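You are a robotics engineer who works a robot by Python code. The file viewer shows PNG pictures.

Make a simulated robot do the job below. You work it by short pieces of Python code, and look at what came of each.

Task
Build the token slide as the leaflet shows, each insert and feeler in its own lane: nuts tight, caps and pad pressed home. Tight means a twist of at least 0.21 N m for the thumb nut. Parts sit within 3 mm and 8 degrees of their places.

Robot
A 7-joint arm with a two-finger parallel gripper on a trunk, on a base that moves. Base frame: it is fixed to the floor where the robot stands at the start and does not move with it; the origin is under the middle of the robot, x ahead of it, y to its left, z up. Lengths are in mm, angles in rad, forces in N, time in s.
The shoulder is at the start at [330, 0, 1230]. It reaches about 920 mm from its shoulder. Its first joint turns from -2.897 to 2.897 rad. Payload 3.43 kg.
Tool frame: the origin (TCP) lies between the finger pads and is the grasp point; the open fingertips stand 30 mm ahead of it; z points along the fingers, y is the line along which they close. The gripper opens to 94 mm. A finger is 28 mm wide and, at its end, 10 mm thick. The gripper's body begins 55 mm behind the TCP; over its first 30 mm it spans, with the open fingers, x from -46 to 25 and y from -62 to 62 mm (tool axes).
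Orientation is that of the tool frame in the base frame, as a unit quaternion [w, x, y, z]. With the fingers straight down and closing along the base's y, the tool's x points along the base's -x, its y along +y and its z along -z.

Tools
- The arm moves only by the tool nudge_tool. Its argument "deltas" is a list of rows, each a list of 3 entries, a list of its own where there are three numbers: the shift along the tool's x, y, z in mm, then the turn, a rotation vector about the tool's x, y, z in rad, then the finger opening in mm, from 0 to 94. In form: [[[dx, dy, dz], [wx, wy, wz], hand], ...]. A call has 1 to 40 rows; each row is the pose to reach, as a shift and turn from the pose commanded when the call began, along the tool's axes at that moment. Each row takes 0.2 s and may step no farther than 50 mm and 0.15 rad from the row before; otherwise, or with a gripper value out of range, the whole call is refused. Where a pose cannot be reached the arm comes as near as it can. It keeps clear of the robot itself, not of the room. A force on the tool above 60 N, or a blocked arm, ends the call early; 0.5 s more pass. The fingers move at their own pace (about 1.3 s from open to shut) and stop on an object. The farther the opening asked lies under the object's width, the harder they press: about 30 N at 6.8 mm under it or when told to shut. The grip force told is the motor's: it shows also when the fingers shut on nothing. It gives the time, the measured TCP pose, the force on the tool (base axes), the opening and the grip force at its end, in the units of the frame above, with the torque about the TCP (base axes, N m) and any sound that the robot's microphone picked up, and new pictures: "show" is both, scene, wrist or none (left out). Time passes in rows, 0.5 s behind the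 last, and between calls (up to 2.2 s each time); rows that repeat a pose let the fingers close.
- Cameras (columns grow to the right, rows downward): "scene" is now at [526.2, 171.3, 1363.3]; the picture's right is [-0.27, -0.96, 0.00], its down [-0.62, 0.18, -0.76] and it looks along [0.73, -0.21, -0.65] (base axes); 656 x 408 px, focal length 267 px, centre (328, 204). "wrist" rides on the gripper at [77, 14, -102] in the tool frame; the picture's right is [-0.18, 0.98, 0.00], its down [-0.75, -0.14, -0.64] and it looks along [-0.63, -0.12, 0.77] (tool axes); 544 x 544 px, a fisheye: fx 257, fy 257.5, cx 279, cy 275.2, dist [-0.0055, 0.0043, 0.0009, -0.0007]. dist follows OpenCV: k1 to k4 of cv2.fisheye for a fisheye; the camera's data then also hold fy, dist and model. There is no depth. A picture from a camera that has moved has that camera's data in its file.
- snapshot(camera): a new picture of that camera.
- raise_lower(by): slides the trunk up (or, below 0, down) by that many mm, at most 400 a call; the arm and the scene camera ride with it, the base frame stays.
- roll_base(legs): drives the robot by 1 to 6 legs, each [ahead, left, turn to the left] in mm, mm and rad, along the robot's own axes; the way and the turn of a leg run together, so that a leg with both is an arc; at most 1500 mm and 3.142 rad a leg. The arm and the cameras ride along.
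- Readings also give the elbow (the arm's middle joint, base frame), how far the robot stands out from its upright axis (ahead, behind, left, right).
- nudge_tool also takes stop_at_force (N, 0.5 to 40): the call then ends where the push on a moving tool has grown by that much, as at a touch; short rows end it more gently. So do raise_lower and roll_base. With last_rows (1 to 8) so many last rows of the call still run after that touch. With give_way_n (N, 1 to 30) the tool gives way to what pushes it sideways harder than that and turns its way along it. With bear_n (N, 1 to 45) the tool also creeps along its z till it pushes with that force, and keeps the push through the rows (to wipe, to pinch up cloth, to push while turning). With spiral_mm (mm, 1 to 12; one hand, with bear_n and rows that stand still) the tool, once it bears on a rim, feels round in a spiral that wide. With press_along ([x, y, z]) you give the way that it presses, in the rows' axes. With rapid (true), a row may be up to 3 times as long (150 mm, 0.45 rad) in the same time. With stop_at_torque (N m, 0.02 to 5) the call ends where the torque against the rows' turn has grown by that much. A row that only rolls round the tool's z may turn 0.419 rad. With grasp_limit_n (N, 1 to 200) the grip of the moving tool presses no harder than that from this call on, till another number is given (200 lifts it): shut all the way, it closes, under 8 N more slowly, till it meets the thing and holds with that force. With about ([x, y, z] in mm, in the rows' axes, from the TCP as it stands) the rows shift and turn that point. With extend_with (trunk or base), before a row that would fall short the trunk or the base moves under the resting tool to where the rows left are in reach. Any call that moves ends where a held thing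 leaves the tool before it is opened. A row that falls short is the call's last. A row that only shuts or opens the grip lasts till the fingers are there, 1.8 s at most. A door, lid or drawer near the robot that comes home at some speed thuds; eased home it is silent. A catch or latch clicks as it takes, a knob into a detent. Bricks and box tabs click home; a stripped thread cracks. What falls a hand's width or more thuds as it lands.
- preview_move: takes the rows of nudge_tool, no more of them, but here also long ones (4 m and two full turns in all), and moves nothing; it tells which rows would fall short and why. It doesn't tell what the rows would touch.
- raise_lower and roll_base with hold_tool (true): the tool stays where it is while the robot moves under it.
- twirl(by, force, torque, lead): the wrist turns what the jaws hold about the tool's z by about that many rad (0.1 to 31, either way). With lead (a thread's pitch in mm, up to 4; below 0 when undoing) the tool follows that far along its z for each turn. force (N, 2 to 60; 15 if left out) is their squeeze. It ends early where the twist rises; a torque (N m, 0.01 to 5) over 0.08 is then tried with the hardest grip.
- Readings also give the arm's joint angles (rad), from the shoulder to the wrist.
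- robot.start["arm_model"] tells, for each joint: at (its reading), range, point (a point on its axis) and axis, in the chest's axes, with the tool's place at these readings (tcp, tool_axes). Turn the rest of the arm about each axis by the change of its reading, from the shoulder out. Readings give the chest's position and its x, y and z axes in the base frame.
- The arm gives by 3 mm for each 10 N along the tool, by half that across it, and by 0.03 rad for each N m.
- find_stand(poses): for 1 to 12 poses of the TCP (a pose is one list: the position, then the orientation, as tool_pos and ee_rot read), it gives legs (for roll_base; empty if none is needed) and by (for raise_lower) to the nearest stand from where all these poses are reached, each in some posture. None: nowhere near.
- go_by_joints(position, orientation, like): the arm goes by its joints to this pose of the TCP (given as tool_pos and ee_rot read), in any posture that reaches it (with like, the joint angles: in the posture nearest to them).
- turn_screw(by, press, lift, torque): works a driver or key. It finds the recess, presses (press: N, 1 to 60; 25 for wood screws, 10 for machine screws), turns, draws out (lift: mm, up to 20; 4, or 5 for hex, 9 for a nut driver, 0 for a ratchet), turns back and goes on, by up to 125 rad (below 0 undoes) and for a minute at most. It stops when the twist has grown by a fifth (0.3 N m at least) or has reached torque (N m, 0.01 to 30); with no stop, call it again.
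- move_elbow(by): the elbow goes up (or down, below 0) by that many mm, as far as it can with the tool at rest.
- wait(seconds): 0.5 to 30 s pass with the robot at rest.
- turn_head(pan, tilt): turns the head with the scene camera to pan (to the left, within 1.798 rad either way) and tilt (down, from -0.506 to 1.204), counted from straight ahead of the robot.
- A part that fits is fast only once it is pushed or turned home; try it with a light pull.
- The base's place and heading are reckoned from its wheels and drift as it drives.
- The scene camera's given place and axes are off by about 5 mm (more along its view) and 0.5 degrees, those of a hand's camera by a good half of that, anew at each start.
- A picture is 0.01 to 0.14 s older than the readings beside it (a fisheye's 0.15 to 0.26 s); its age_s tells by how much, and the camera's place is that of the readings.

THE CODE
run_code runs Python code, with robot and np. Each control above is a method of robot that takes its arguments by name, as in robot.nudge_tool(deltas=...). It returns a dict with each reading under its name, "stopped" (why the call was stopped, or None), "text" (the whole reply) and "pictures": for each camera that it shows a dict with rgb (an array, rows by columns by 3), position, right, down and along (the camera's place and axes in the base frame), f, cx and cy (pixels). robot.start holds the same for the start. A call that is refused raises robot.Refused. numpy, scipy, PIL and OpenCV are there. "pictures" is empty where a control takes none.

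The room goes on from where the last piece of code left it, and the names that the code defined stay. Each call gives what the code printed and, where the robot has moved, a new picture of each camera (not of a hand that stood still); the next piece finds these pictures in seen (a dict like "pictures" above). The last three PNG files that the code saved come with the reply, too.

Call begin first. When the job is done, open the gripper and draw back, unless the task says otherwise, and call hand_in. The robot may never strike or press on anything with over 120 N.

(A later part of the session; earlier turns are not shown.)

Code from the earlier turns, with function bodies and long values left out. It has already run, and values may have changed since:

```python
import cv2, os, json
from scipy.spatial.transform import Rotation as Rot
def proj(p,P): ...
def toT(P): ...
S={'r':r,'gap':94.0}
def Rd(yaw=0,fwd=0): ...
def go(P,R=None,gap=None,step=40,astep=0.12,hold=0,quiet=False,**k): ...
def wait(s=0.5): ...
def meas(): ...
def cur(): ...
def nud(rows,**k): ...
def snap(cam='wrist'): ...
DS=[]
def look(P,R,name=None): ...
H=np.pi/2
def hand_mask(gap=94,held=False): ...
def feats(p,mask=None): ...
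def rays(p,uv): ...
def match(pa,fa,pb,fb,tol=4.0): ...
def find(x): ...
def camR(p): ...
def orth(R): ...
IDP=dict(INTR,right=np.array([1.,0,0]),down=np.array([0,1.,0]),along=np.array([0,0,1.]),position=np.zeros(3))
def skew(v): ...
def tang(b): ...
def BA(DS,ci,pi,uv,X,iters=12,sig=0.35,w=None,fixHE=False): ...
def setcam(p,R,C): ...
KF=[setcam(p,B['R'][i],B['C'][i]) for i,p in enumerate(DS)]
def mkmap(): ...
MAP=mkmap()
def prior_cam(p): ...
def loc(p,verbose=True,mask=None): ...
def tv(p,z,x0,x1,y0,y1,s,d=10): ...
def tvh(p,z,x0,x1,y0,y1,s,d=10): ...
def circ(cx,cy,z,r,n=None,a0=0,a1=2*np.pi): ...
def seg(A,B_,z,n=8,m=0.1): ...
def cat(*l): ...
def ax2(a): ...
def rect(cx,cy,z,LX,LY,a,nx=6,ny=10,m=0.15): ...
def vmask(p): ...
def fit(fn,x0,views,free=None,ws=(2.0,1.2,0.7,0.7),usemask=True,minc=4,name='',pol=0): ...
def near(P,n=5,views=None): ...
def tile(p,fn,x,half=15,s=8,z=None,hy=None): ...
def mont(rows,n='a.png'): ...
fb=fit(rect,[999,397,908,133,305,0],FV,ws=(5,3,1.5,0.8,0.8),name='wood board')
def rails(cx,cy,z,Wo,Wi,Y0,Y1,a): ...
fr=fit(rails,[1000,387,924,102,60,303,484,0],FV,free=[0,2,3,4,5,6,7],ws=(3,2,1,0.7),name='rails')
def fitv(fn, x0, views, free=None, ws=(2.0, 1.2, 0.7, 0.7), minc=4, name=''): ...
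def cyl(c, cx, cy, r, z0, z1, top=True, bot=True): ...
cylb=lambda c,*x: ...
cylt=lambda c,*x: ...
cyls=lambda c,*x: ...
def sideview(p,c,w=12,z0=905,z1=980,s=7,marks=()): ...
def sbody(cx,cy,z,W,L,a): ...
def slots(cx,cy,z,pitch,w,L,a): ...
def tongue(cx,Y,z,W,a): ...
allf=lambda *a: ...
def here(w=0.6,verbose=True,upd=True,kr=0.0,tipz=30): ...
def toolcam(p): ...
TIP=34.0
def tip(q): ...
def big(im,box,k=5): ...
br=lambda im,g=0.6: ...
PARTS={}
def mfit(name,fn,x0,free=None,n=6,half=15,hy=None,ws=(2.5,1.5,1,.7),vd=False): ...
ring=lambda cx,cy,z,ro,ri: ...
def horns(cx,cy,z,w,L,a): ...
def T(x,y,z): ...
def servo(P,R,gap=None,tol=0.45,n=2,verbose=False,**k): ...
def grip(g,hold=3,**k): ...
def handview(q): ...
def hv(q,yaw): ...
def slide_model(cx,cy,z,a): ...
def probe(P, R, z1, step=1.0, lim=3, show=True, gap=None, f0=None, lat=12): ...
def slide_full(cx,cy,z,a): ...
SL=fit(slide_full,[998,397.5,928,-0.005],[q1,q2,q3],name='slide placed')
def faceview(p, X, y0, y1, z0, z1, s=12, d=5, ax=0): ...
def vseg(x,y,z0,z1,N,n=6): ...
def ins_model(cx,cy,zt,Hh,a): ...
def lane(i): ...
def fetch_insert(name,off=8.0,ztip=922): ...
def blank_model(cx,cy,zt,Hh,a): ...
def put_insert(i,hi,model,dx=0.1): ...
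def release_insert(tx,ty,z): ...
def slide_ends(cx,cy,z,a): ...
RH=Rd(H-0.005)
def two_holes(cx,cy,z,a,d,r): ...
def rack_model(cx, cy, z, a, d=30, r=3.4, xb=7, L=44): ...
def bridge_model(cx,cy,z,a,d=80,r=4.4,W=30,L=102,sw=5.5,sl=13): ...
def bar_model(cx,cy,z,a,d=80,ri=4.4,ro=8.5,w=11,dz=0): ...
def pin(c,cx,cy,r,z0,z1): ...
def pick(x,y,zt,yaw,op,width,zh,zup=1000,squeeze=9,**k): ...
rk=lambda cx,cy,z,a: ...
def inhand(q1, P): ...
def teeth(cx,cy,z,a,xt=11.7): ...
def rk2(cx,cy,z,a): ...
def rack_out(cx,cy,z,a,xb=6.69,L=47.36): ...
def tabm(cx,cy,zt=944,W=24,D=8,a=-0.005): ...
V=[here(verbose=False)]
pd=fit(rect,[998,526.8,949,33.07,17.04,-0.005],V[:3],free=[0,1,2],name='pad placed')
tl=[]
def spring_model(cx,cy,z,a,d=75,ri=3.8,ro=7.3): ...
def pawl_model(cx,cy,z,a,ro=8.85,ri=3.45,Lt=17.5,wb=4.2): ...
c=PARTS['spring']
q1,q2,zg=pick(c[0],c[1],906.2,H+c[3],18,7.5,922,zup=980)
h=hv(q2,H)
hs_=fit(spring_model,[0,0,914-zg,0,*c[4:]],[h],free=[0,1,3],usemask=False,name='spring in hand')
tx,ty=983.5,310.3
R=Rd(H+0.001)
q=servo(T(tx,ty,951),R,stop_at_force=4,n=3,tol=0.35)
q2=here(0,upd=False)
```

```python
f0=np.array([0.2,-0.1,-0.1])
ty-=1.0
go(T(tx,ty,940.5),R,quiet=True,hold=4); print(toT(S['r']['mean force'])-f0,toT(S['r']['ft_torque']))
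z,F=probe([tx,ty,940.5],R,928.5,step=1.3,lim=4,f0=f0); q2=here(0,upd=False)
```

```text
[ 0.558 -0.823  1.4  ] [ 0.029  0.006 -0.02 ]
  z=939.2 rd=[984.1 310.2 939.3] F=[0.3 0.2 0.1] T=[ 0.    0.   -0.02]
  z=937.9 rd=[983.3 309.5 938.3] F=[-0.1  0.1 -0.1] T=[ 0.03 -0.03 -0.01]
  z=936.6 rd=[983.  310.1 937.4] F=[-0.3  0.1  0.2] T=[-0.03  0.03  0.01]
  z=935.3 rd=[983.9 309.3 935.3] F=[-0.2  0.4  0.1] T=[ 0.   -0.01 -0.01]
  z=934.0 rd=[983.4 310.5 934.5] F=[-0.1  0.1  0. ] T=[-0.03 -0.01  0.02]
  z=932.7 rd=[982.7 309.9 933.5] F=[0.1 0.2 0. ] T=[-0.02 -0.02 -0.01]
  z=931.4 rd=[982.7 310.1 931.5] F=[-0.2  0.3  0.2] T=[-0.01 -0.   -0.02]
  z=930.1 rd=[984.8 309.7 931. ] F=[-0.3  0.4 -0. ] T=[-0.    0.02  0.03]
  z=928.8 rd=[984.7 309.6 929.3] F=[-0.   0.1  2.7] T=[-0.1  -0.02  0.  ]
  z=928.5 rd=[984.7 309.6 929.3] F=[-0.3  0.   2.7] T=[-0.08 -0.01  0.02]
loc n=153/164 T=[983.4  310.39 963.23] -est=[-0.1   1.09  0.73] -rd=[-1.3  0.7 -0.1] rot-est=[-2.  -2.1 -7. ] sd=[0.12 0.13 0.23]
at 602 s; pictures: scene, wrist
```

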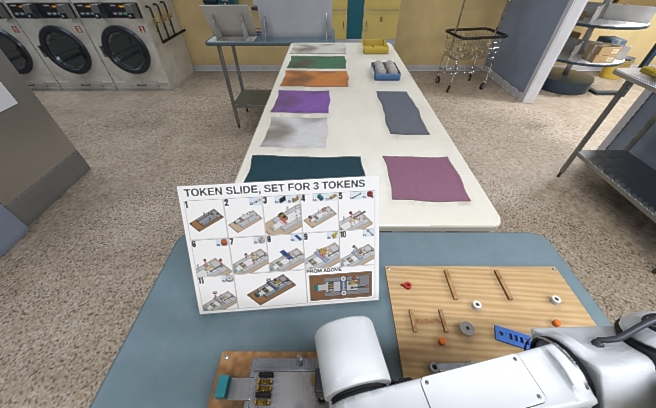

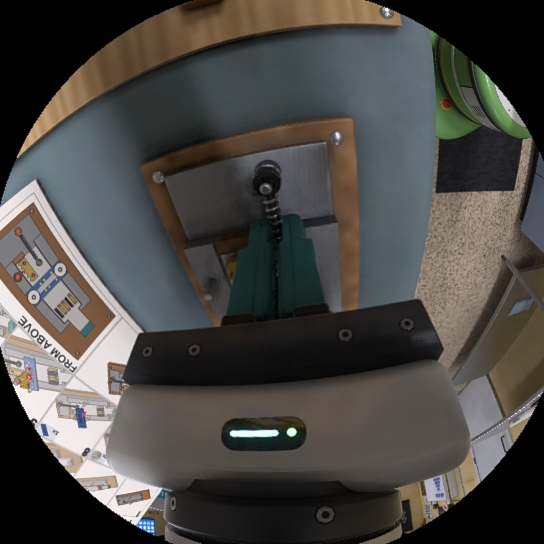

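```python
go(T(tx,ty,929.5),R,quiet=True); grip(12,3)
go(T(tx,ty,990),R,step=15,quiet=True); V=[here(verbose=False)]
go(T(998,390,995),R,quiet=True); V.append(here(verbose=False))
x=fit(spring_model,[983.5,310.2,937,0,*PARTS['spring'][4:]],V,free=[0,1,2,3],name='spring placed')
mont([[br(tile(v,spring_model,x,16,7,hy=50),.7) for v in V]])
pb=fit(rect,[1079,-35,905,388,440,-0.005],KF[6:27],ws=(6,4,2,1,.7),name='parts board')
def rail_edges(cx,cy,z,Wo,Wi,Y0,Y1,a):
    ex,ey=ax2(a); c=np.array([cx,cy]); l=[seg(c+ex*w+ey*(Y0+3-cy),c+ex*w+ey*(Y1+3-cy),z,24,0) for w in(-Wo/2,Wo/2)]
    l+=[seg(c+ex*s*Wi/2+ey*(Y0-cy),c+ex*s*Wo/2+ey*(Y0-cy),z,5,0.15) for s in(-1,1)]
    return cat(*l)
EDG=cat(rect(*fb,nx=16,ny=30,m=0.03),rail_edges(*fr),rect(*pb,nx=30,ny=30,m=0.03),seg([947,260],[1048,260],916.05,10))
_loc_feat=loc
def loc(p,verbose=True,mask=None):
    q=_loc_feat(p,False,mask); R0,C0=prior_cam(p); R=camR(q); C=q['position'].copy()
    f=q['fe']; m=vmask(q); img=p['rgb'].astype(np.float32)
    uvm=proj(q,MAP['X']); vis=np.where((np.hypot(uvm[:,0]-279,uvm[:,1]-275)<285)&(np.linalg.norm(MAP['X']-C0,axis=1)<420))[0]
    d=f['d']/np.linalg.norm(f['d'],axis=1)[:,None]; Sm=MAP['d'][vis]@d.T
    ok=(np.hypot(uvm[vis,0,None]-f['uv'][None,:,0],uvm[vis,1,None]-f['uv'][None,:,1])<3)&(MAP['kind'][vis,None]==f['kind'][None])
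    Sm=np.where(ok,Sm,0); best={}
    for mi,jj,ss in zip(vis,Sm.argmax(1),Sm.max(1)):
        if ss>0.92 and ss>best.get(MAP['id'][mi],(0,))[0]: best[MAP['id'][mi]]=(ss,mi,jj)
    X=MAP['X'][[v[1] for v in best.values()]].reshape(-1,3); E=tang(rays(IDP,f['uv'][[v[2] for v in best.values()]].reshape(-1,2)))*257
    P,N=EDG; Td=np.cross(N,[0,0,1.])
    for w in(2.5,1.5,1.2):
        qq=setcam(q,R,C); u0=proj(qq,P); tg_=proj(qq,P+Td)-u0; tg_/=np.linalg.norm(tg_,axis=1)[:,None]; nn=np.stack([-tg_[:,1],tg_[:,0]],1)
        t=np.arange(-w-0.6,w+0.61,0.1); uv=(u0[:,None]+nn[:,None]*t[None,:,None]); pr=0
        for s in(-1.5,-.5,.5,1.5):
            u2=(uv+tg_[:,None]*s).astype(np.float32); pr=pr+cv2.remap(img,u2[...,0],u2[...,1],cv2.INTER_CUBIC)/4
        u2=uv.astype(np.float32); ok=(cv2.remap(m,u2[...,0],u2[...,1],cv2.INTER_NEAREST).min(1)>0)&(np.linalg.norm(P-C,axis=1)<330)
        g=cv2.GaussianBlur(np.linalg.norm(pr[:,12:]-pr[:,:-12],axis=-1),(7,1),1.5); tt=t[6:-6]; k=g.argmax(1); ok&=(g.max(1)>10)&(k>0)&(k<len(tt)-1)
        ue=(u0+nn*tt[k][:,None])[ok]; b0=rays(IDP,ue); n3=np.cross(b0,rays(IDP,ue+tg_[ok])); n3=n3/np.linalg.norm(n3,axis=1)[:,None]*257
        XX=np.vstack([X,X,P[ok]]); EE=np.vstack([E[:,0],E[:,1],n3]); sg=np.r_[np.full(2*len(X),.35),np.full(ok.sum(),.7)]
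        for it in range(5):
            D=XX-C; L=np.linalg.norm(D,axis=1); dd=D/L[:,None]; EW=EE@R.T; res=(EW*dd).sum(1)
            JX=(EW-res[:,None]*dd)/L[:,None]; JW=np.cross(EW,dd); wt=1/np.sqrt(1+(res/max(0.4,w/3))**2)/sg
            J=np.vstack([np.hstack([-JX,JW])*wt[:,None],np.diag([1/.6]*3+[1/.0015]*3)]); r=np.r_[res*wt,(C-C0)/.6,Rot.from_matrix(R@R0.T).as_rotvec()/.0015]
            dx=-np.linalg.lstsq(J,r,rcond=None)[0]; C=C+dx[:3]; R=Rot.from_rotvec(dx[3:]).as_matrix()@R
    n0=q['n']; t0=tip(q); q=setcam(q,R,C); q['n']=(n0,int((np.abs(res[2*len(X):])<0.5).sum()),int(ok.sum())); q['dfe']=tip(q)-t0
    if verbose:
        T_,Rt=q['T']; print(f"loc n={q['n']} tip={tip(q).round(2)} -est={(tip(q)-p['cmd'][0]-p['cmd'][1][:,2]*TIP).round(2)} -rd={(T_-p['tool'][0]).round(1)} rot={(1000*Rot.from_matrix(Rt@p['cmd'][1].T).as_rotvec()).round(1)} dfe={q['dfe'].round(2)}")
    return q
for v in V+[q1,q2]: loc(v['raw'])
for i in (1,3,6,16,31,32): print((tip(loc(DS[i],False))-tip(KF[i])).round(2))
```

```text
t=603.3 est=[983.5 309.3 963.5] rd=[984.7 309.4 963.8] yaw=1.564 F=[ 0.2 -0.1 -0.2] T=[ 0.    0.   -0.02] gap=12.0 g=0.0 | mean force: [0.04, 0.05, 0.13]
spring placed [983.607 310.123 937.526  -0.005  74.478   4.059   7.427] n 80 med 0.15
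parts board [1080.809  -37.988  905.109  388.518  448.994   -0.005] n 284 med 0.1
loc n=(212, 56, 75) tip=[982.34 309.84 990.29] -est=[-1.16  0.54  0.29] -rd=[-1.2  0.7  1.1] rot=[ 0.9 -1.  -5.6] dfe=[ 0.   -0.02  0.03]
loc n=(223, 83, 89) tip=[998.59 389.77 994.38] -est=[ 0.59 -0.23 -0.62] -rd=[-0.3  0.3 -0.7] rot=[ 1.3 -0.7 -5.6] dfe=[ 0.01 -0.05  0.03]
loc n=(6, 20, 20) tip=[ 959.48 -168.25  906.38] -est=[-0.21  0.22  0.18] -rd=[-0.6  0.2 -0.5] rot=[0.  1.3 3. ] dfe=[-0.01 -0.01 -0.08]
loc n=(153, 31, 53) tip=[983.45 310.03 929.38] -est=[-0.05  0.73  0.88] -rd=[-1.3  0.5  0.1] rot=[-2.  -1.4 -5.8] dfe=[-0.02 -0.29  0.15]
[0.06 0.03 0.1 ]
[-0.1   0.06 -0.03]
[-0.1  -0.04  0.03]
[-0.08 -0.01  0.01]
[0.01 0.02 0.13]
[-0.09 -0.29 -0.12]
at 607 s; pictures: scene, wrist, a.png
```

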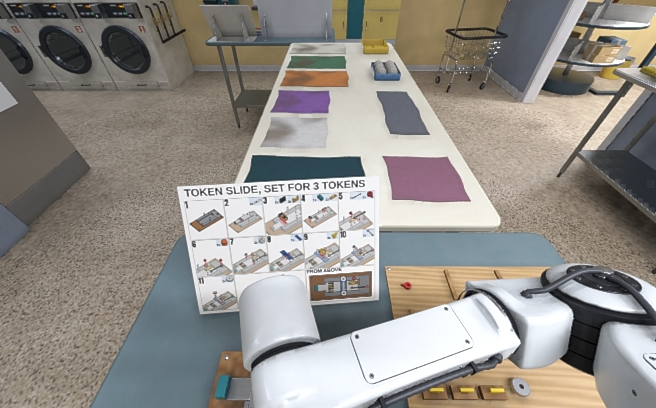

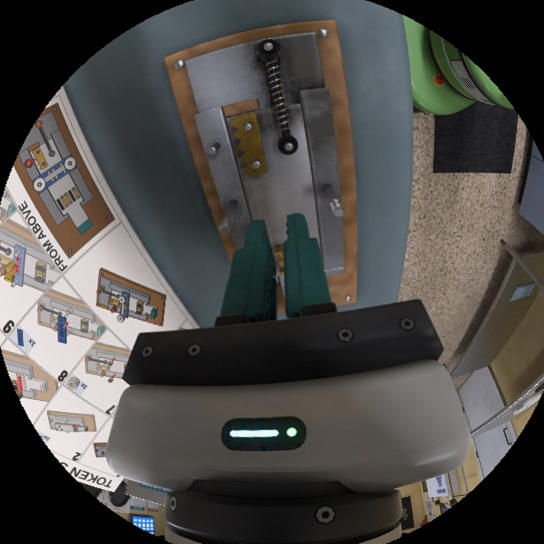

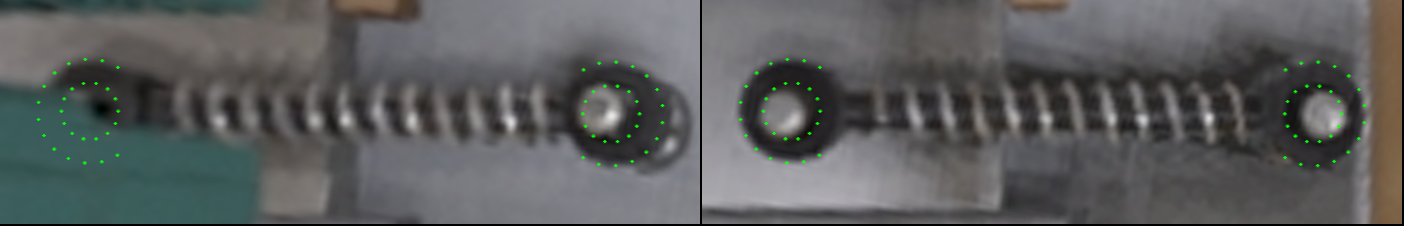

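```python
c=PARTS['pawl']; a=c[3]; ex,ey=ax2(a)
go(T(1050,110,995),Rd(a),28,quiet=True)
q1,q2,zg=pick(*(c[:2]-3*ex),906.8,a,28,17.7,922,zup=975)
print('from grasp',inhand(q1,[c[0],c[1],913.87]))
h=hv(q2,0)
def pawl_h(cx,cy,z,a):
    ex,ey=ax2(a); c=np.array([cx,cy]); K=lambda i,j: c+ex*i+ey*j
    return cat(circ(cx,cy,z,3.47,14),circ(cx,cy,z-8.87,8.85,8,np.pi-0.9,np.pi+0.9),seg(K(18.09,0),K(8.5,3.59),z,6,.15),seg(K(18.09,0),K(8.5,-3.59),z,6,.15))
hp=fit(pawl_h,[3,0,913.87-zg,0],[h],free=[0,1,3],usemask=False,name='pawl in hand',ws=(1.5,1,.7,.7))
mont([[br(tile(h,pawl_h,hp,22,12,hy=22,z=hp[2]),.8)]])
```

```text
servo tip=[1216.1  135.9  922. ] tries=1 err=[ 0.21 -0.18 -0.24] rot=[-3.9  3.  -1.2] n=(7, 57, 57) F=[-0.3  0.2  0.3] gap=28.0
servo tip=[1216.1  135.9  906.8] tries=0 err=[ 0.35  0.22 -0.13] rot=[-3.4  2.6 -1.1] n=(3, 53, 53) F=[0.6 0.1 0. ] gap=28.0
t=615.5 est=[1216.1  135.9  940.8] rd=[1216.2  136.7  941.1] yaw=1.374 F=[ 0.6 -0.3 -0.1] T=[ 0.02 -0.01  0.02] gap=20.2 g=0.0 | mean force: [-0.03, 0.09, -0.03]
t=617.1 est=[1216.1  135.9  940.8] rd=[1215.8  136.6  941. ] yaw=1.371 F=[-1.2 -0.3 -0.5] T=[-0.02 -0.02  0.01] gap=17.0 g=21.5 | mean force: [-0.13, -0.14, 0.2]
loc n=(14, 41, 41) tip=[1216.73  135.62  974.73] -est=[ 0.62 -0.25 -0.27] -rd=[-0.7  0.3  0.7] rot=[-3.3 -3.8 -1.7] dfe=[-0.11  0.12 -0.34]
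grip z 906.51 gap 17.0 F [-0.3  0.  -0.1]
from grasp [2.853 0.049 7.527]
pawl in hand [ 3.307  0.703  7.364 -0.042] n 36 med 0.19
at 620 s; pictures: scene, wrist, a.png
```

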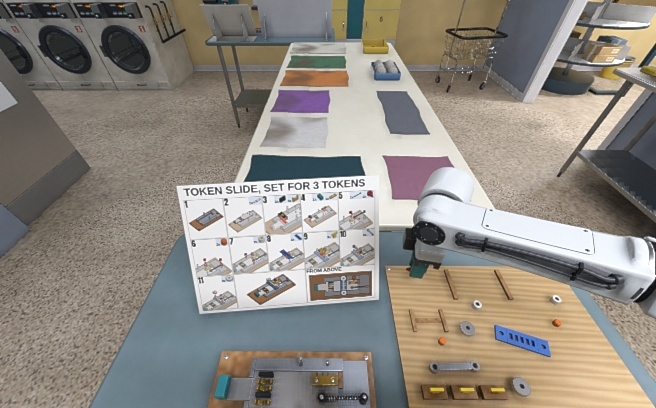

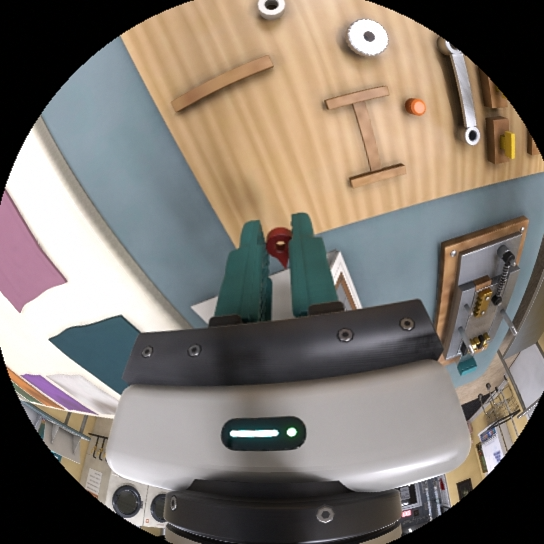

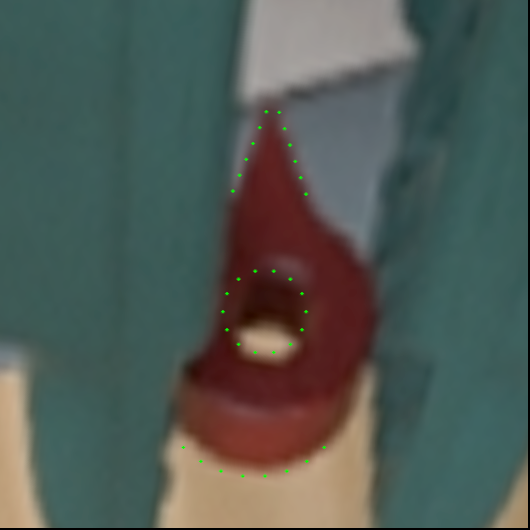

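```python
R=Rd(np.pi+0.005); tx,ty=1040.75,337.55
go(T(1060,130,990),Rd(1.6),quiet=True); go(T(1030,200,995),Rd(2.6),quiet=True); go(T(tx,ty,990),R,quiet=True)
q=servo(T(tx,ty,951),R,stop_at_force=4,n=3,tol=0.35)
wait(.6); f0=toT(S['r']['mean force'])
z,F=probe([tx,ty,950],R,928,step=1.5,lim=3,f0=f0,lat=3.5); q2=here(0,upd=False)
mont([[br(tv(q2,937,1005,1060,310,365,10,5),.7)]])
```

```text
servo tip=[1040.8  337.6  951. ] tries=3 err=[ 0.01  0.33 -0.32] rot=[-0.9  0.7 -0.4] n=(3, 68, 68) F=[-0.1  0.2 -0.2] gap=17.0
  z=948.5 rd=[1042.6  337.9  948.2] F=[ 0.  -0.2  0.1] T=[-0.01  0.03 -0.03]
  z=947.0 rd=[1041.1  338.6  947.2] F=[-0.   0.2  0.5] T=[ 0.03 -0.03 -0.02]
  z=945.5 rd=[1041.9  337.9  944.3] F=[ 0.9 -0.4  0.3] T=[-0.02 -0.    0.  ]
  z=944.0 rd=[1040.4  337.8  942.8] F=[1.6 0.  0.7] T=[-0.   -0.03  0.01]
  z=942.5 rd=[1041.   337.2  942.7] F=[ 1.6 -0.2  0.3] T=[-0.05 -0.04 -0.01]
  z=941.0 rd=[1041.2  338.   940.7] F=[ 1.6 -0.1  0.5] T=[-0.   -0.04  0.01]
  z=939.5 rd=[1042.   338.5  938.6] F=[ 1.3 -0.1  0.6] T=[-0.04 -0.06  0.03]
  z=938.0 rd=[1042.3  338.   936.5] F=[1.2 0.3 0.4] T=[-0.03 -0.02 -0.02]
  z=936.5 rd=[1040.5  338.7  935.7] F=[ 1.3 -0.   0.3] T=[ 0.01 -0.04  0.  ]
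  z=935.0 rd=[1041.2  338.2  935.4] F=[0.8 0.2 0.5] T=[-0.02 -0.06 -0.04]
  z=933.5 rd=[1041.   338.2  933. ] F=[1.4 0.2 0.5] T=[-0.01 -0.03 -0.01]
  z=932.0 rd=[1041.   337.   930.5] F=[ 1.2 -0.2  0.5] T=[-0.    0.02 -0.01]
  z=930.5 rd=[1041.3  336.7  931.1] F=[ 0.9 -0.2  2.9] T=[-0.04 -0.03 -0.02]
  z=929.0 rd=[1041.3  336.7  931.1] F=[ 0.4 -0.7  7.5] T=[-0.02 -0.04 -0.02]
loc n=(2, 54, 68) tip=[1041.12  337.51  930.5 ] -est=[ 0.37 -0.04  1.5 ] -rd=[-0.2  0.8 -0.6] rot=[-0.3  0.6 -0.5] dfe=[ 0.34 -0.22 -0.01]
at 647 s; pictures: scene, wrist, a.png
```

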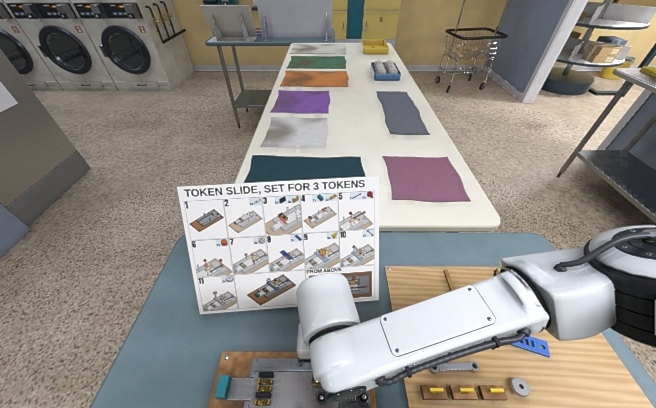

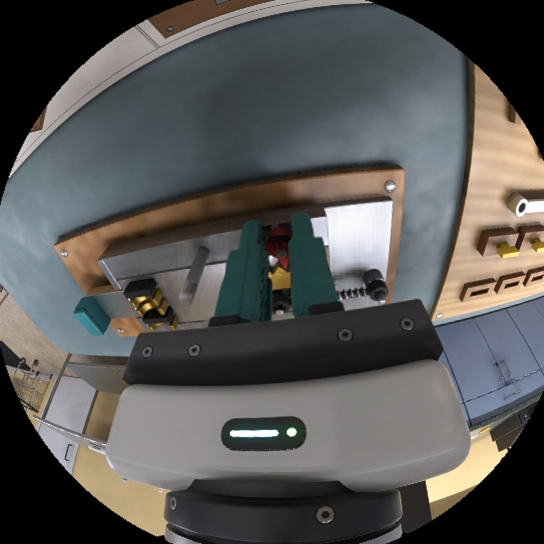

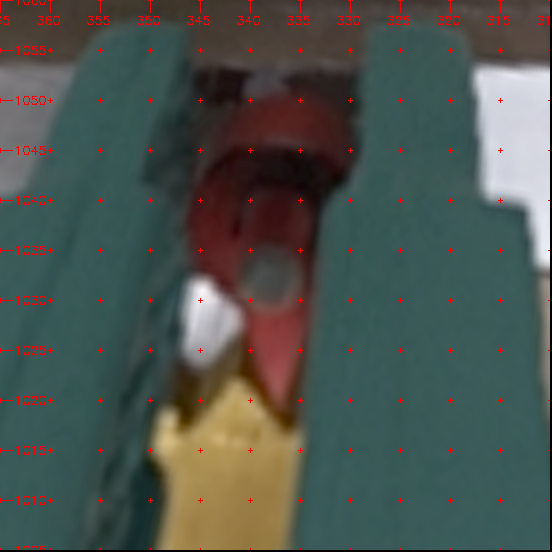

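```python
go(T(tx+0.5,ty,930.5),R,quiet=True); grip(25,3)
go(T(tx,ty,995),R,step=15,quiet=True)
go(T(1030,380,995),RH,quiet=True); V=[here(verbose=False)]
go(T(1090,325,990),Rd(0),quiet=True); V.append(here(verbose=False))
xp=fit(pawl_model,[1037.85,337.45,937,np.pi,*PARTS['pawl'][4:]],V,free=[0,1,2,3],name='pawl placed',ws=(1.5,1,.7,.7))
t1=[br(tile(v,pawl_model,xp,22,9,hy=22),.8) for v in V]
c=PARTS['cap1']
go(T(1086,150,995),Rd(0),24,quiet=True)
q1,q2,zg=pick(c[0],c[1],908,0,24,13.8,924,zup=975)
g=inhand(q1,[c[0],c[1],905]); print('from grasp',g)
def caph(cam,cx,cy,zb,r=6.9,Hh=11.7):
    d=np.array([cx,cy])-cam[:2]; a=np.arctan2(d[1],d[0])
    return cat(circ(cx,cy,zb,r,10,a+np.pi-1.1,a+np.pi+1.1),circ(cx,cy,zb+Hh,r-0.3,8,a-0.5,a+1.0))
h=hv(q2,0); hc=fitv(caph,[g[0],0,905-zg,6.9,11.7],[dict(h,mask=np.full((544,544),255,np.uint8))],free=[0,1,4],name='cap in hand',ws=(1.5,1,.7))
mont([t1+[br(tile(h,lambda *a: caph(h['position'],*a),hc,16,12,hy=16),.8)]])
```

```text
t=648.8 est=[1041.2  337.6  964.5] rd=[1041.9  338.3  964.5] yaw=-3.139 F=[ 0.3 -0.3  0.3] T=[ 0.03  0.02 -0.02] gap=25.0 g=0.1 | mean force: [-0.08, -0.25, -0.15]
pawl placed [1037.977  337.824  937.762    3.155    8.829    3.469   18.094    3.586] n 91 med 0.18
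servo tip=[1086.3   95.1  924. ] tries=1 err=[ 0.37 -0.37  0.34] rot=[-1.4  1.4  4.1] n=(156, 30, 32) F=[ 0.1  0.2 -0.2] gap=23.8
servo tip=[1086.3   95.1  908. ] tries=0 err=[ 0.1  -0.07  0.6 ] rot=[-1.4  1.6  4. ] n=(130, 24, 26) F=[ 0.  -0.1  0. ] gap=23.8
t=665.1 est=[1086.3   95.1  942. ] rd=[1085.8   95.6  941.2] yaw=0.003 F=[ 0.3 -0.4 -0.5] T=[-0.02 -0.02  0.01] gap=16.0 g=0.1 | mean force: [0.19, -0.27, -0.13]
t=666.2 est=[1086.3   95.1  942. ] rd=[1085.5   94.2  941.5] yaw=0.003 F=[-0.6 -0.4 -0.8] T=[0.03 0.02 0.02] gap=13.3 g=26.8 | mean force: [0.0, 0.24, -0.14]
loc n=(172, 53, 53) tip=[1087.02   94.46  975.32] -est=[ 0.76 -0.63  0.32] -rd=[ 0.2 -0.7 -0.3] rot=[-0.3  3.5  3.5] dfe=[-0.04 -0.02 -0.04]
grip z 908.34 gap 13.3 F [-0.1  0.1 -0.2]
from grasp [ 0.213  0.81  -3.076]
cap in hand [ 0.32 -0.36 -3.34  6.9  10.77] n 18 med 0.08
at 669 s; pictures: scene, wrist, a.png
```

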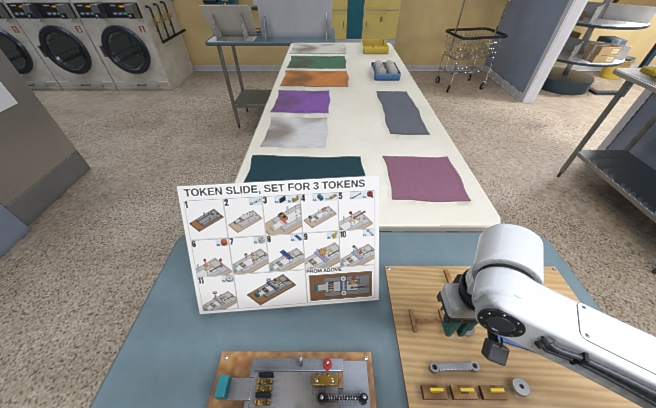

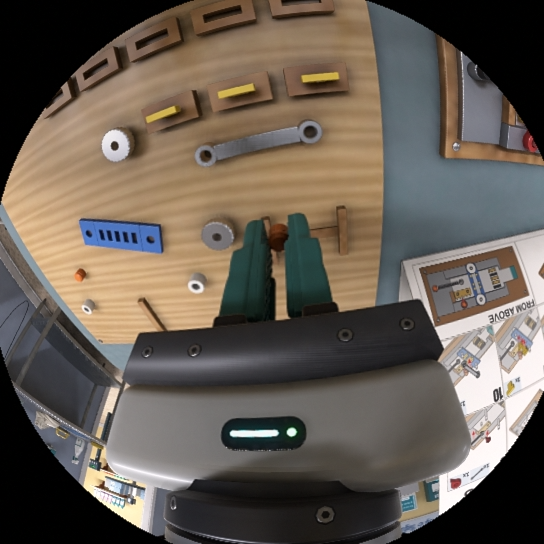

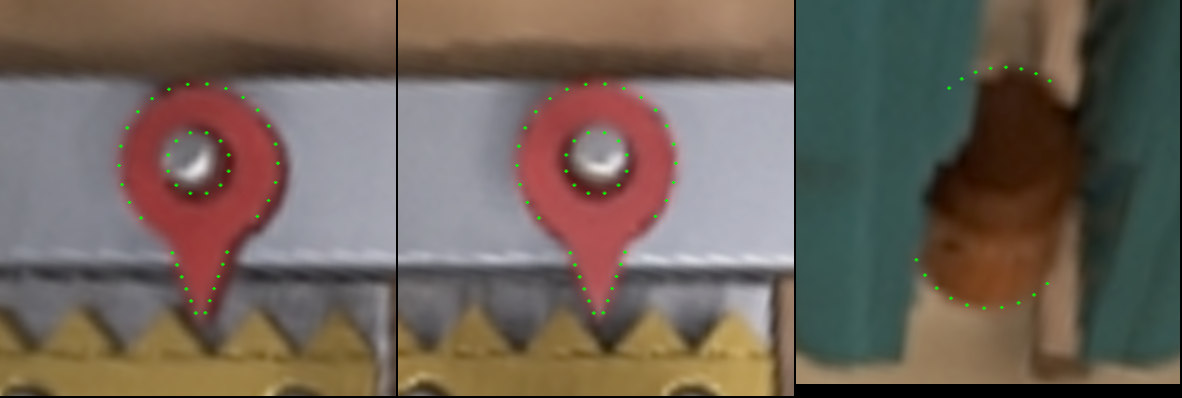

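```python
tx,ty=1037.75,337.15
go(T(1040,180,995),RH,quiet=True); go(T(tx,ty,990),RH,quiet=True)
q=servo(T(tx,ty,952.5),RH,stop_at_force=4,n=3,tol=0.35)
wait(.6); f0=toT(S['r']['mean force'])
z,F=probe([tx,ty,951.5],RH,937,step=1.2,lim=9,f0=f0,lat=3.5); q2=here(0,upd=False)
```

```text
servo tip=[1037.8  337.2  952.5] tries=1 err=[ 0.1   0.27 -0.46] rot=[1.6 1.6 0.8] n=(161, 60, 73) F=[-0.4  0.  -0.5] gap=13.3
  z=950.3 rd=[1038.5  336.8  949.8] F=[-0.   0.2 -0.2] T=[-0.02  0.02  0.  ]
  z=949.1 rd=[1038.8  338.   949.9] F=[-0.1  0.3 -0.4] T=[ 0.01  0.   -0.01]
  z=947.9 rd=[1038.8  336.6  948.3] F=[-0.2  0.3 -0.4] T=[-0.    0.01 -0.01]
  z=946.7 rd=[1037.3  336.9  946.3] F=[-0.4  0.4  0.1] T=[-0.05  0.02 -0.01]
  z=945.5 rd=[1038.8  338.5  945.8] F=[-0.4 -0.1 -0.4] T=[-0.    0.01 -0.02]
  z=944.3 rd=[1039.1  338.3  945.6] F=[-0.6 -0.1 -0.2] T=[ 0.02  0.05 -0.02]
  z=943.1 rd=[1038.5  338.4  943.8] F=[-0.2  0.2 -0.4] T=[ 0.02  0.01 -0.03]
  z=941.9 rd=[1038.4  337.5  941.7] F=[-0.7 -0.2  0.2] T=[ 0.    0.   -0.04]
  z=940.7 rd=[1039.4  337.7  939.2] F=[-0.1 -0.1 -0.4] T=[-0.05  0.01 -0.02]
  z=939.5 rd=[1039.2  337.8  938.9] F=[-0.7 -0.3  3.8] T=[-0.03 -0.04 -0.02]
  z=938.3 rd=[1039.5  337.8  938.9] F=[-2.1 -0.5  4.8] T=[-0.02  0.07 -0.02]
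  z=937.1 rd=[1039.4  337.8  938.9] F=[-0.9 -0.6  9.1] T=[-0.06  0.02  0.01] heard: snap
loc n=(143, 61, 64) tip=[1038.07  337.91  940.59] -est=[0.32 0.76 3.49] -rd=[-1.4  0.   1.7] rot=[ 2.  -0.7  1.2] dfe=[-0.09 -0.03  0.13]
at 691 s; pictures: scene, wrist
```

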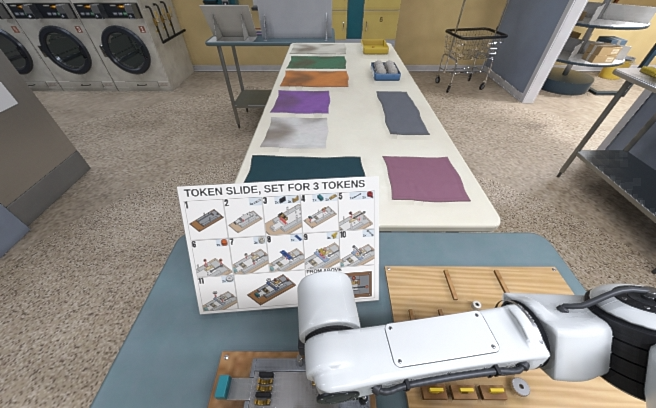

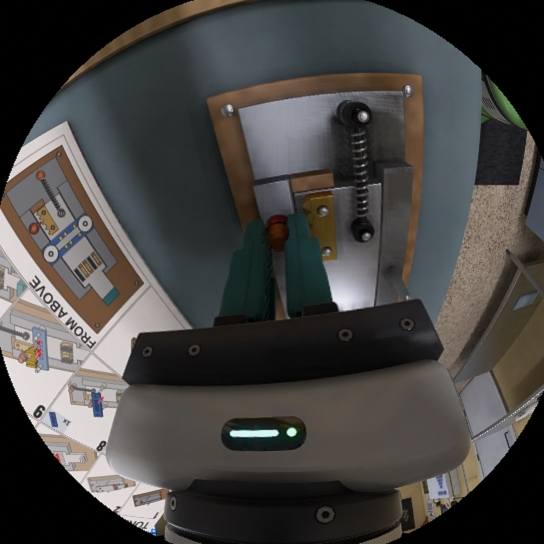

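```python
def press_pull(tx,ty,z,f0,R,more=2.0,pull=2.5):
    z2,F=probe([tx,ty,z],R,z-more,step=1,lim=15,f0=f0); zt=tip(here(0,False,False))[2]
    for zz in np.arange(zt-1,zt+2.6,0.8):
        go(T(tx,ty,zz),R,quiet=True,hold=4); F=toT(S['r']['mean force'])-f0; print(f'  up {zz:.1f}',F.round(1),(meas()[0]-[0,0,TIP]).round(1))
        if F[2]<-pull: break
    go(T(tx,ty,zt-0.3),R,quiet=True); return zt,F[2]<-pull
zt,ok=press_pull(tx,ty,z,f0,RH); print(zt,ok); assert ok
grip(21,3); go(T(tx,ty,990),RH,step=15,quiet=True)
c=PARTS['cap2']
go(T(1060,100,990),Rd(0.8),24,quiet=True)
q1,q2,zg=pick(c[0],c[1],908,0.8,24,13.8,924,zup=975)
g=inhand(q1,[c[0],c[1],905]); print('from grasp',g)
h=hv(q2,0); hc=fitv(caph,[g[0],0,905-zg,6.9,11],[dict(h,mask=np.full((544,544),255,np.uint8))],free=[0,1,4],name='cap in hand',ws=(1.5,1,.7))
mont([[br(tile(h,lambda *a: caph(h['position'],*a),hc,16,10,hy=16),.8)]])
```

```text
z=936.1 rd=[1039.4  337.8  938.9] F=[-1.6 -1.1 11.7] T=[-0.03  0.05 -0.02]
  z=935.1 rd=[1039.4  337.8  938.8] F=[-1.9 -0.7 14.5] T=[-0.08  0.08  0.02]
  up 939.7 [-0.6 -0.3  4.2] [1039.4  337.8  938.9]
  up 940.5 [-0.5 -0.9  2.8] [1039.3  337.6  939.4]
  up 941.3 [ 0.7  0.7 -1.2] [1039.2  337.6  939.4]
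  up 942.1 [ 1.1  0.3 -4.2] [1039.2  337.6  939.4]
940.6604086300632 True
t=699.4 est=[1037.8  337.2  974.4] rd=[1039.8  337.5  972.8] yaw=1.567 F=[-0.4  0.3 -0.3] T=[-0.01  0.01 -0.01] gap=21.0 g=0.0 | mean force: [-0.28, -0.13, 0.58]
servo tip=[1124.3 -171.   924. ] tries=1 err=[ 0.21  0.25 -0.01] rot=[-3.5  1.4 -1. ] n=(11, 21, 21) F=[ 0.2  0.2 -0.2] gap=24.2
servo tip=[1124.3 -171.   908. ] tries=0 err=[-0.12  0.21  0.08] rot=[-2.2  2.  -1.7] n=(5, 19, 20) F=[-0.2 -0.2 -0.1] gap=24.2
t=709.4 est=[1124.3 -171.   942. ] rd=[1123.6 -171.2  942.5] yaw=0.797 F=[-0.4  0.  -1.2] T=[0.01 0.01 0.  ] gap=15.7 g=0.0 | mean force: [-0.08, 0.05, -0.12]
t=710.8 est=[1124.3 -171.   942. ] rd=[1124.2 -171.1  942.5] yaw=0.797 F=[-0.1 -0.5  0.6] T=[-0.03 -0.03 -0.03] gap=13.3 g=26.8 | mean force: [-0.17, 0.05, 0.34]
loc n=(10, 24, 24) tip=[1124.07 -170.76  974.76] -est=[-0.22  0.23 -0.24] -rd=[-0.9  0.5 -0.3] rot=[-2.5  4.   0.4] dfe=[-0.04  0.09 -0.13]
grip z 907.98 gap 13.3 F [-0.2 -0.2 -0. ]
from grasp [ 0.027  0.15  -2.871]
cap in hand [ 0.83 -0.18 -2.98  6.9  10.81] n 21 med 0.05
at 714 s; pictures: scene, wrist, a.png
```

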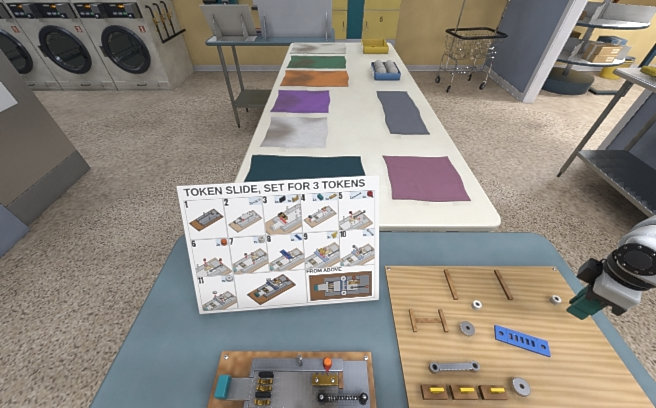

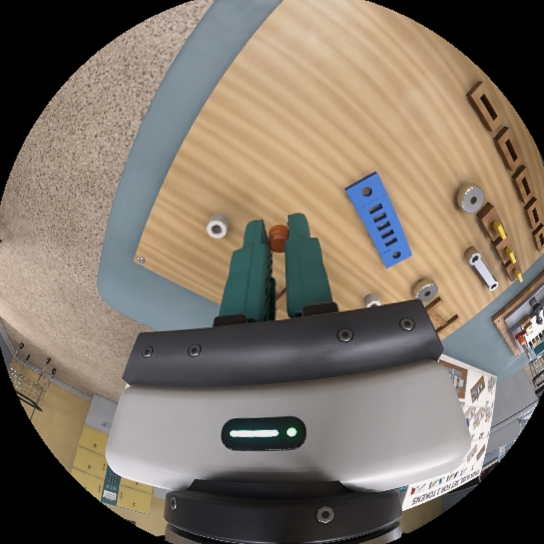

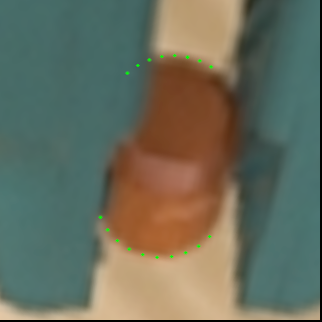

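```python
tx,ty=983.3,272.1
go(T(1020,100,990),RH,quiet=True); go(T(tx,ty,985),RH,quiet=True)
q=servo(T(tx,ty,952.5),RH,stop_at_force=4,n=3,tol=0.35)
wait(.6); f0=toT(S['r']['mean force'])
z,F=probe([tx,ty,951.5],RH,936,step=1.2,lim=9,f0=f0,lat=3.5); q2=here(0,upd=False)
```

```text
servo tip=[983.3 272.1 952.5] tries=3 err=[ 0.21 -0.39 -0.6 ] rot=[ 0.9 -4.9  4.3] n=(199, 31, 58) F=[ 0.  -0.1  0.1] gap=13.3
  z=950.3 rd=[984.  271.8 950.7] F=[0.3 0.3 0. ] T=[-0.03  0.03  0.02]
  z=949.1 rd=[982.9 270.2 950. ] F=[ 0.2 -0.1 -0.2] T=[ 0.03 -0.03 -0.01]
  z=947.9 rd=[984.3 270.7 947.8] F=[0.2 0.4 0.1] T=[-0.01 -0.01  0.02]
  z=946.7 rd=[983.3 271.1 946.4] F=[0.6 0.8 0.6] T=[-0.01 -0.02  0.01]
  z=945.5 rd=[983.2 272.9 946.1] F=[0.9 0.6 0.4] T=[ 0.01 -0.04 -0.02]
  z=944.3 rd=[983.1 273.  945.6] F=[1.4 0.7 0.4] T=[ 0.02 -0.07  0.01]
  z=943.1 rd=[983.3 271.3 942.7] F=[1.3 0.4 0.4] T=[ 0.01 -0.06  0.01]
  z=941.9 rd=[984.1 271.9 940.7] F=[0.2 0.2 0. ] T=[ 0.02 -0.01 -0.02]
  z=940.7 rd=[983.5 271.5 939.7] F=[ 0.3 -0.1  0.5] T=[-0.03 -0.04  0.01]
  z=939.5 rd=[983.5 271.5 939.7] F=[1.1 0.1 4.6] T=[ 0.04 -0.03  0.  ]
  z=938.3 rd=[983.6 271.5 939.6] F=[-1.4 -0.3  7.7] T=[-0.    0.1   0.03]
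  z=937.1 rd=[983.8 271.4 939.7] F=[-0.   0.   9.9] T=[-0.05 -0.03  0.02] heard: snap
loc n=(171, 35, 58) tip=[983.16 271.82 941.08] -est=[-0.14 -0.28  3.98] -rd=[-0.7  0.4  1.4] rot=[ 0.6 -3.2  5.7] dfe=[ 0.1  -0.13 -0.2 ]
at 736 s; pictures: scene, wrist
```

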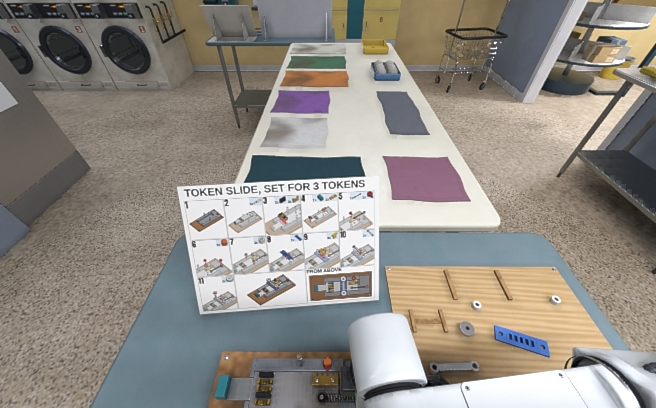

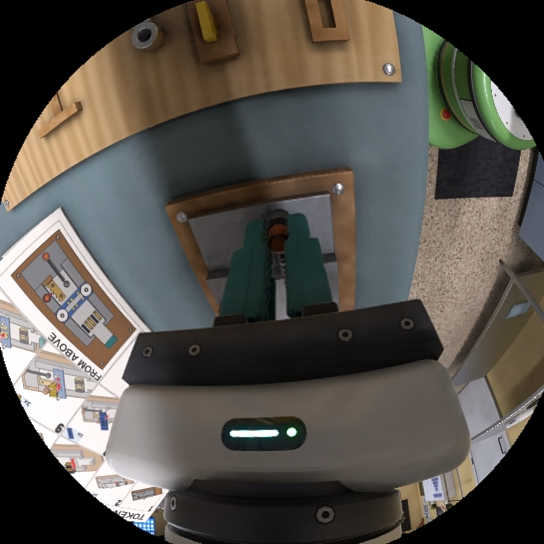

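```python
zt,ok=press_pull(tx,ty,z,f0,RH); print(zt,ok); assert ok
grip(21,3); go(T(tx,ty,990),RH,step=15,quiet=True)
ALL=np.full((544,544),255,np.uint8)
def fetch_ring(name,yaw,ro,zt,op,Hh):
    c=PARTS[name]
    go(T(1060,120,995),Rd(yaw),op,quiet=True)
    q1,q2,zg=pick(c[0],c[1],zt,yaw,op,2*ro,c[2]+8,zup=985)
    g=inhand(q1,c[:3]); print('from grasp',g)
    def m(cx,cy,z): return cat(circ(cx,cy,z,c[4],14),circ(cx,cy,z-Hh,ro,10,np.pi-1.0,np.pi+0.7),circ(cx,cy,z,ro,8,-1.0,0.3))
    h=hv(q2,0); x=fit(m,[g[0],0,c[2]-zg],[h],free=[0,1],usemask=False,name='in hand',ws=(1.5,1,.7))
    mont([[br(tile(h,m,x,ro+12,10,hy=ro+12),.8)]])
    return x,zg,g
x,zg,g=fetch_ring('sp1',H,8.9,909,28,13.75)
```

```text
z=936.1 rd=[983.8 271.5 939.7] F=[ 0.2 -0.  12.6] T=[-0.03  0.03 -0.01]
  z=935.1 rd=[983.8 271.6 939.8] F=[-0.2 -0.1 14.8] T=[-0.02 -0.   -0.01]
  up 939.5 [2.  0.6 2.6] [983.9 271.3 939.7]
  up 940.3 [2.4 1.2 3.1] [983.9 271.3 939.7]
  up 941.1 [2.2 0.4 2.6] [984.1 271.3 939.9]
  up 941.9 [ 1.6  0.7 -1.3] [984.1 271.3 939.9]
  up 942.7 [ 2.3  2.5 -4.7] [984.1 271.2 939.9]
940.4830906703517 True
t=746.3 est=[983.3 272.1 974.2] rd=[984.5 271.8 975.9] yaw=1.567 F=[-0.5  0.1  0.1] T=[ 0.01 -0.01 -0.02] gap=21.2 g=0.1 | mean force: [-0.47, 0.22, -0.29]
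servo tip=[1164.5   -8.9  926.7] tries=1 err=[ 0.31  0.31 -0.32] rot=[-1.1  2.8  5.5] n=(5, 12, 12) F=[-0.2  0.   0.1] gap=27.7
servo tip=[1164.5   -8.9  909. ] tries=0 err=[-0.29  0.55 -0.15] rot=[-1.2  3.4  4.5] n=(4, 11, 11) F=[-0.6 -0.   0.4] gap=27.7
t=755.6 est=[1164.5   -8.9  943. ] rd=[1164.7   -8.4  942.8] yaw=1.574 F=[0.4 0.6 0. ] T=[ 0.01 -0.02  0.03] gap=20.0 g=0.0 | mean force: [-0.07, 0.07, 0.24]
t=757.2 est=[1164.5   -8.9  943. ] rd=[1164.4   -8.6  942.8] yaw=1.574 F=[ 0.3  0.5 -0.1] T=[ 0.02 -0.02 -0.01] gap=16.1 g=25.4 | mean force: [0.04, -0.02, 0.21]
loc n=(6, 14, 14) tip=[1164.97   -8.27  985.78] -est=[0.44 0.64 0.78] -rd=[-0.5  0.3  0.1] rot=[-1.9 -0.1  4.3] dfe=[-0.1   0.   -0.21]
grip z 908.81 gap 16.1 F [-0.   0.  -0.1]
from grasp [-0.141 -0.433  9.908]
in hand [-0.075 -0.323  9.866] n 32 med 0.18
at 760 s; pictures: scene, wrist, a.png
```

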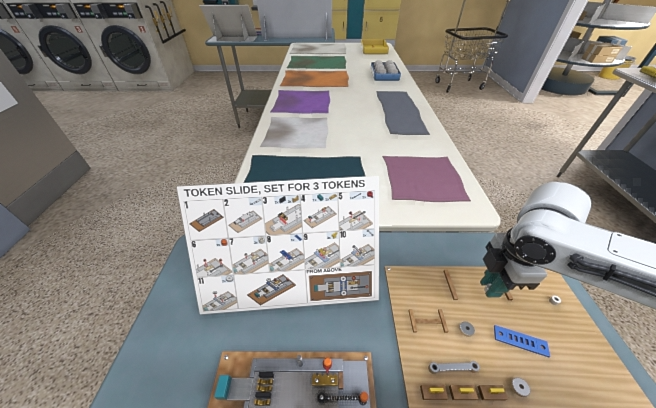

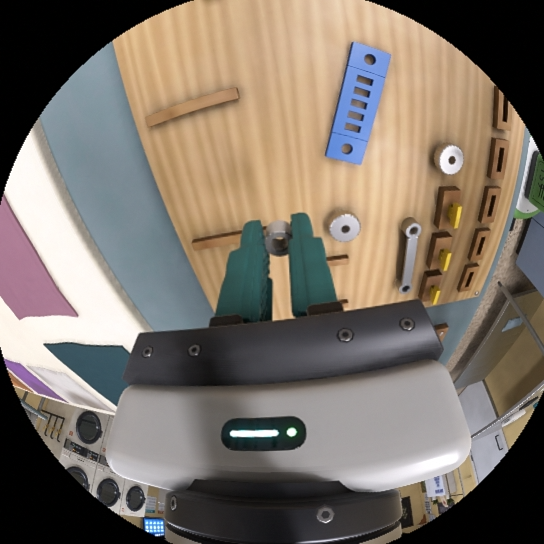

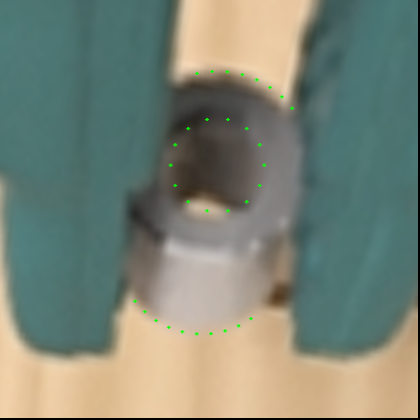

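```python
def sink(tx,ty,z0,z1,R,step=1.5,lim=3,f0=None,fast=None,show=True):
    # go down in steps, yield to side forces, stop at a push of lim; fast=(z_hi,z_lo): longer steps in between
    if f0 is None: wait(0.6); f0=toT(S['r']['mean force'])
    z=z0; out=[]
    while z>z1+1e-6:
        st=4.0 if fast and fast[1]+4<=z<=fast[0] else step
        z=max(z1,z-st); r=go(T(tx,ty,z),R,quiet=True,hold=4,step=2); F=toT(S['r']['mean force'])-f0
        out.append(f"{z:.1f}:{F[0]:.1f},{F[1]:.1f},{F[2]:.1f}"+''.join(' '+l for l in r['text'].split('\n') if 'heard' in l))
        d=np.where(np.abs(F[:2])>1.0,np.clip(0.15*F[:2],-0.5,0.5),0); 
        if F[2]>lim or np.hypot(*F[:2])>10: break
        tx+=d[0]; ty+=d[1]
    if show: print(' | '.join(out)); print('end',round(tx,2),round(ty,2),z,F.round(1),toT(S['r']['ft_torque']).round(2))
    return tx,ty,z,F,f0
tx,ty=1037.9,390.0
go(T(1040,150,1000),RH,quiet=True); go(T(tx,ty,1000),RH,quiet=True)
q=servo(T(tx,ty,982),RH,stop_at_force=4,n=3,tol=0.35)
tx,ty,z,F,f0=sink(tx,ty,981,929.5,RH,fast=(973,935)); q2=here(0,upd=False)
```

```text
servo tip=[1037.9  390.   982. ] tries=3 err=[-0.2   0.42 -0.34] rot=[-0.7 -3.2  0. ] n=(183, 79, 90) F=[-0.   0.2  0.4] gap=16.1
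979.5:0.4,0.3,-0.1 | 978.0:-0.1,0.2,-0.2 | 976.5:0.2,0.4,-0.0 | 975.0:-0.5,0.2,-0.1 | 973.5:0.3,0.5,-0.0 | 972.0:0.0,0.5,-0.2 | 968.0:0.2,0.3,0.2 | 964.0:-0.1,0.4,-0.1 | 960.0:0.5,0.5,-0.0 | 956.0:0.1,0.1,-0.0 | 952.0:-0.1,-0.1,0.1 | 948.0:-1.0,0.3,-0.2 | 944.0:0.6,0.2,0.0 | 940.0:-0.1,0.3,0.1 | 936.0:-0.6,-0.2,0.0 | 934.5:0.1,0.5,-0.5 | 933.0:-0.1,-0.2,0.1 | 931.5:-2.5,-0.6,5.0
end 1037.9 390.0 931.5 [-2.5 -0.6  5. ] [-0.08  0.1   0.01]
loc n=(94, 65, 72) tip=[1038.61  389.8   932.66] -est=[ 0.71 -0.2   1.16] -rd=[-0.6 -0.3  0.7] rot=[-2.  -0.7  0.2] dfe=[-0.01 -0.13 -0.03]
at 791 s; pictures: scene, wrist
```

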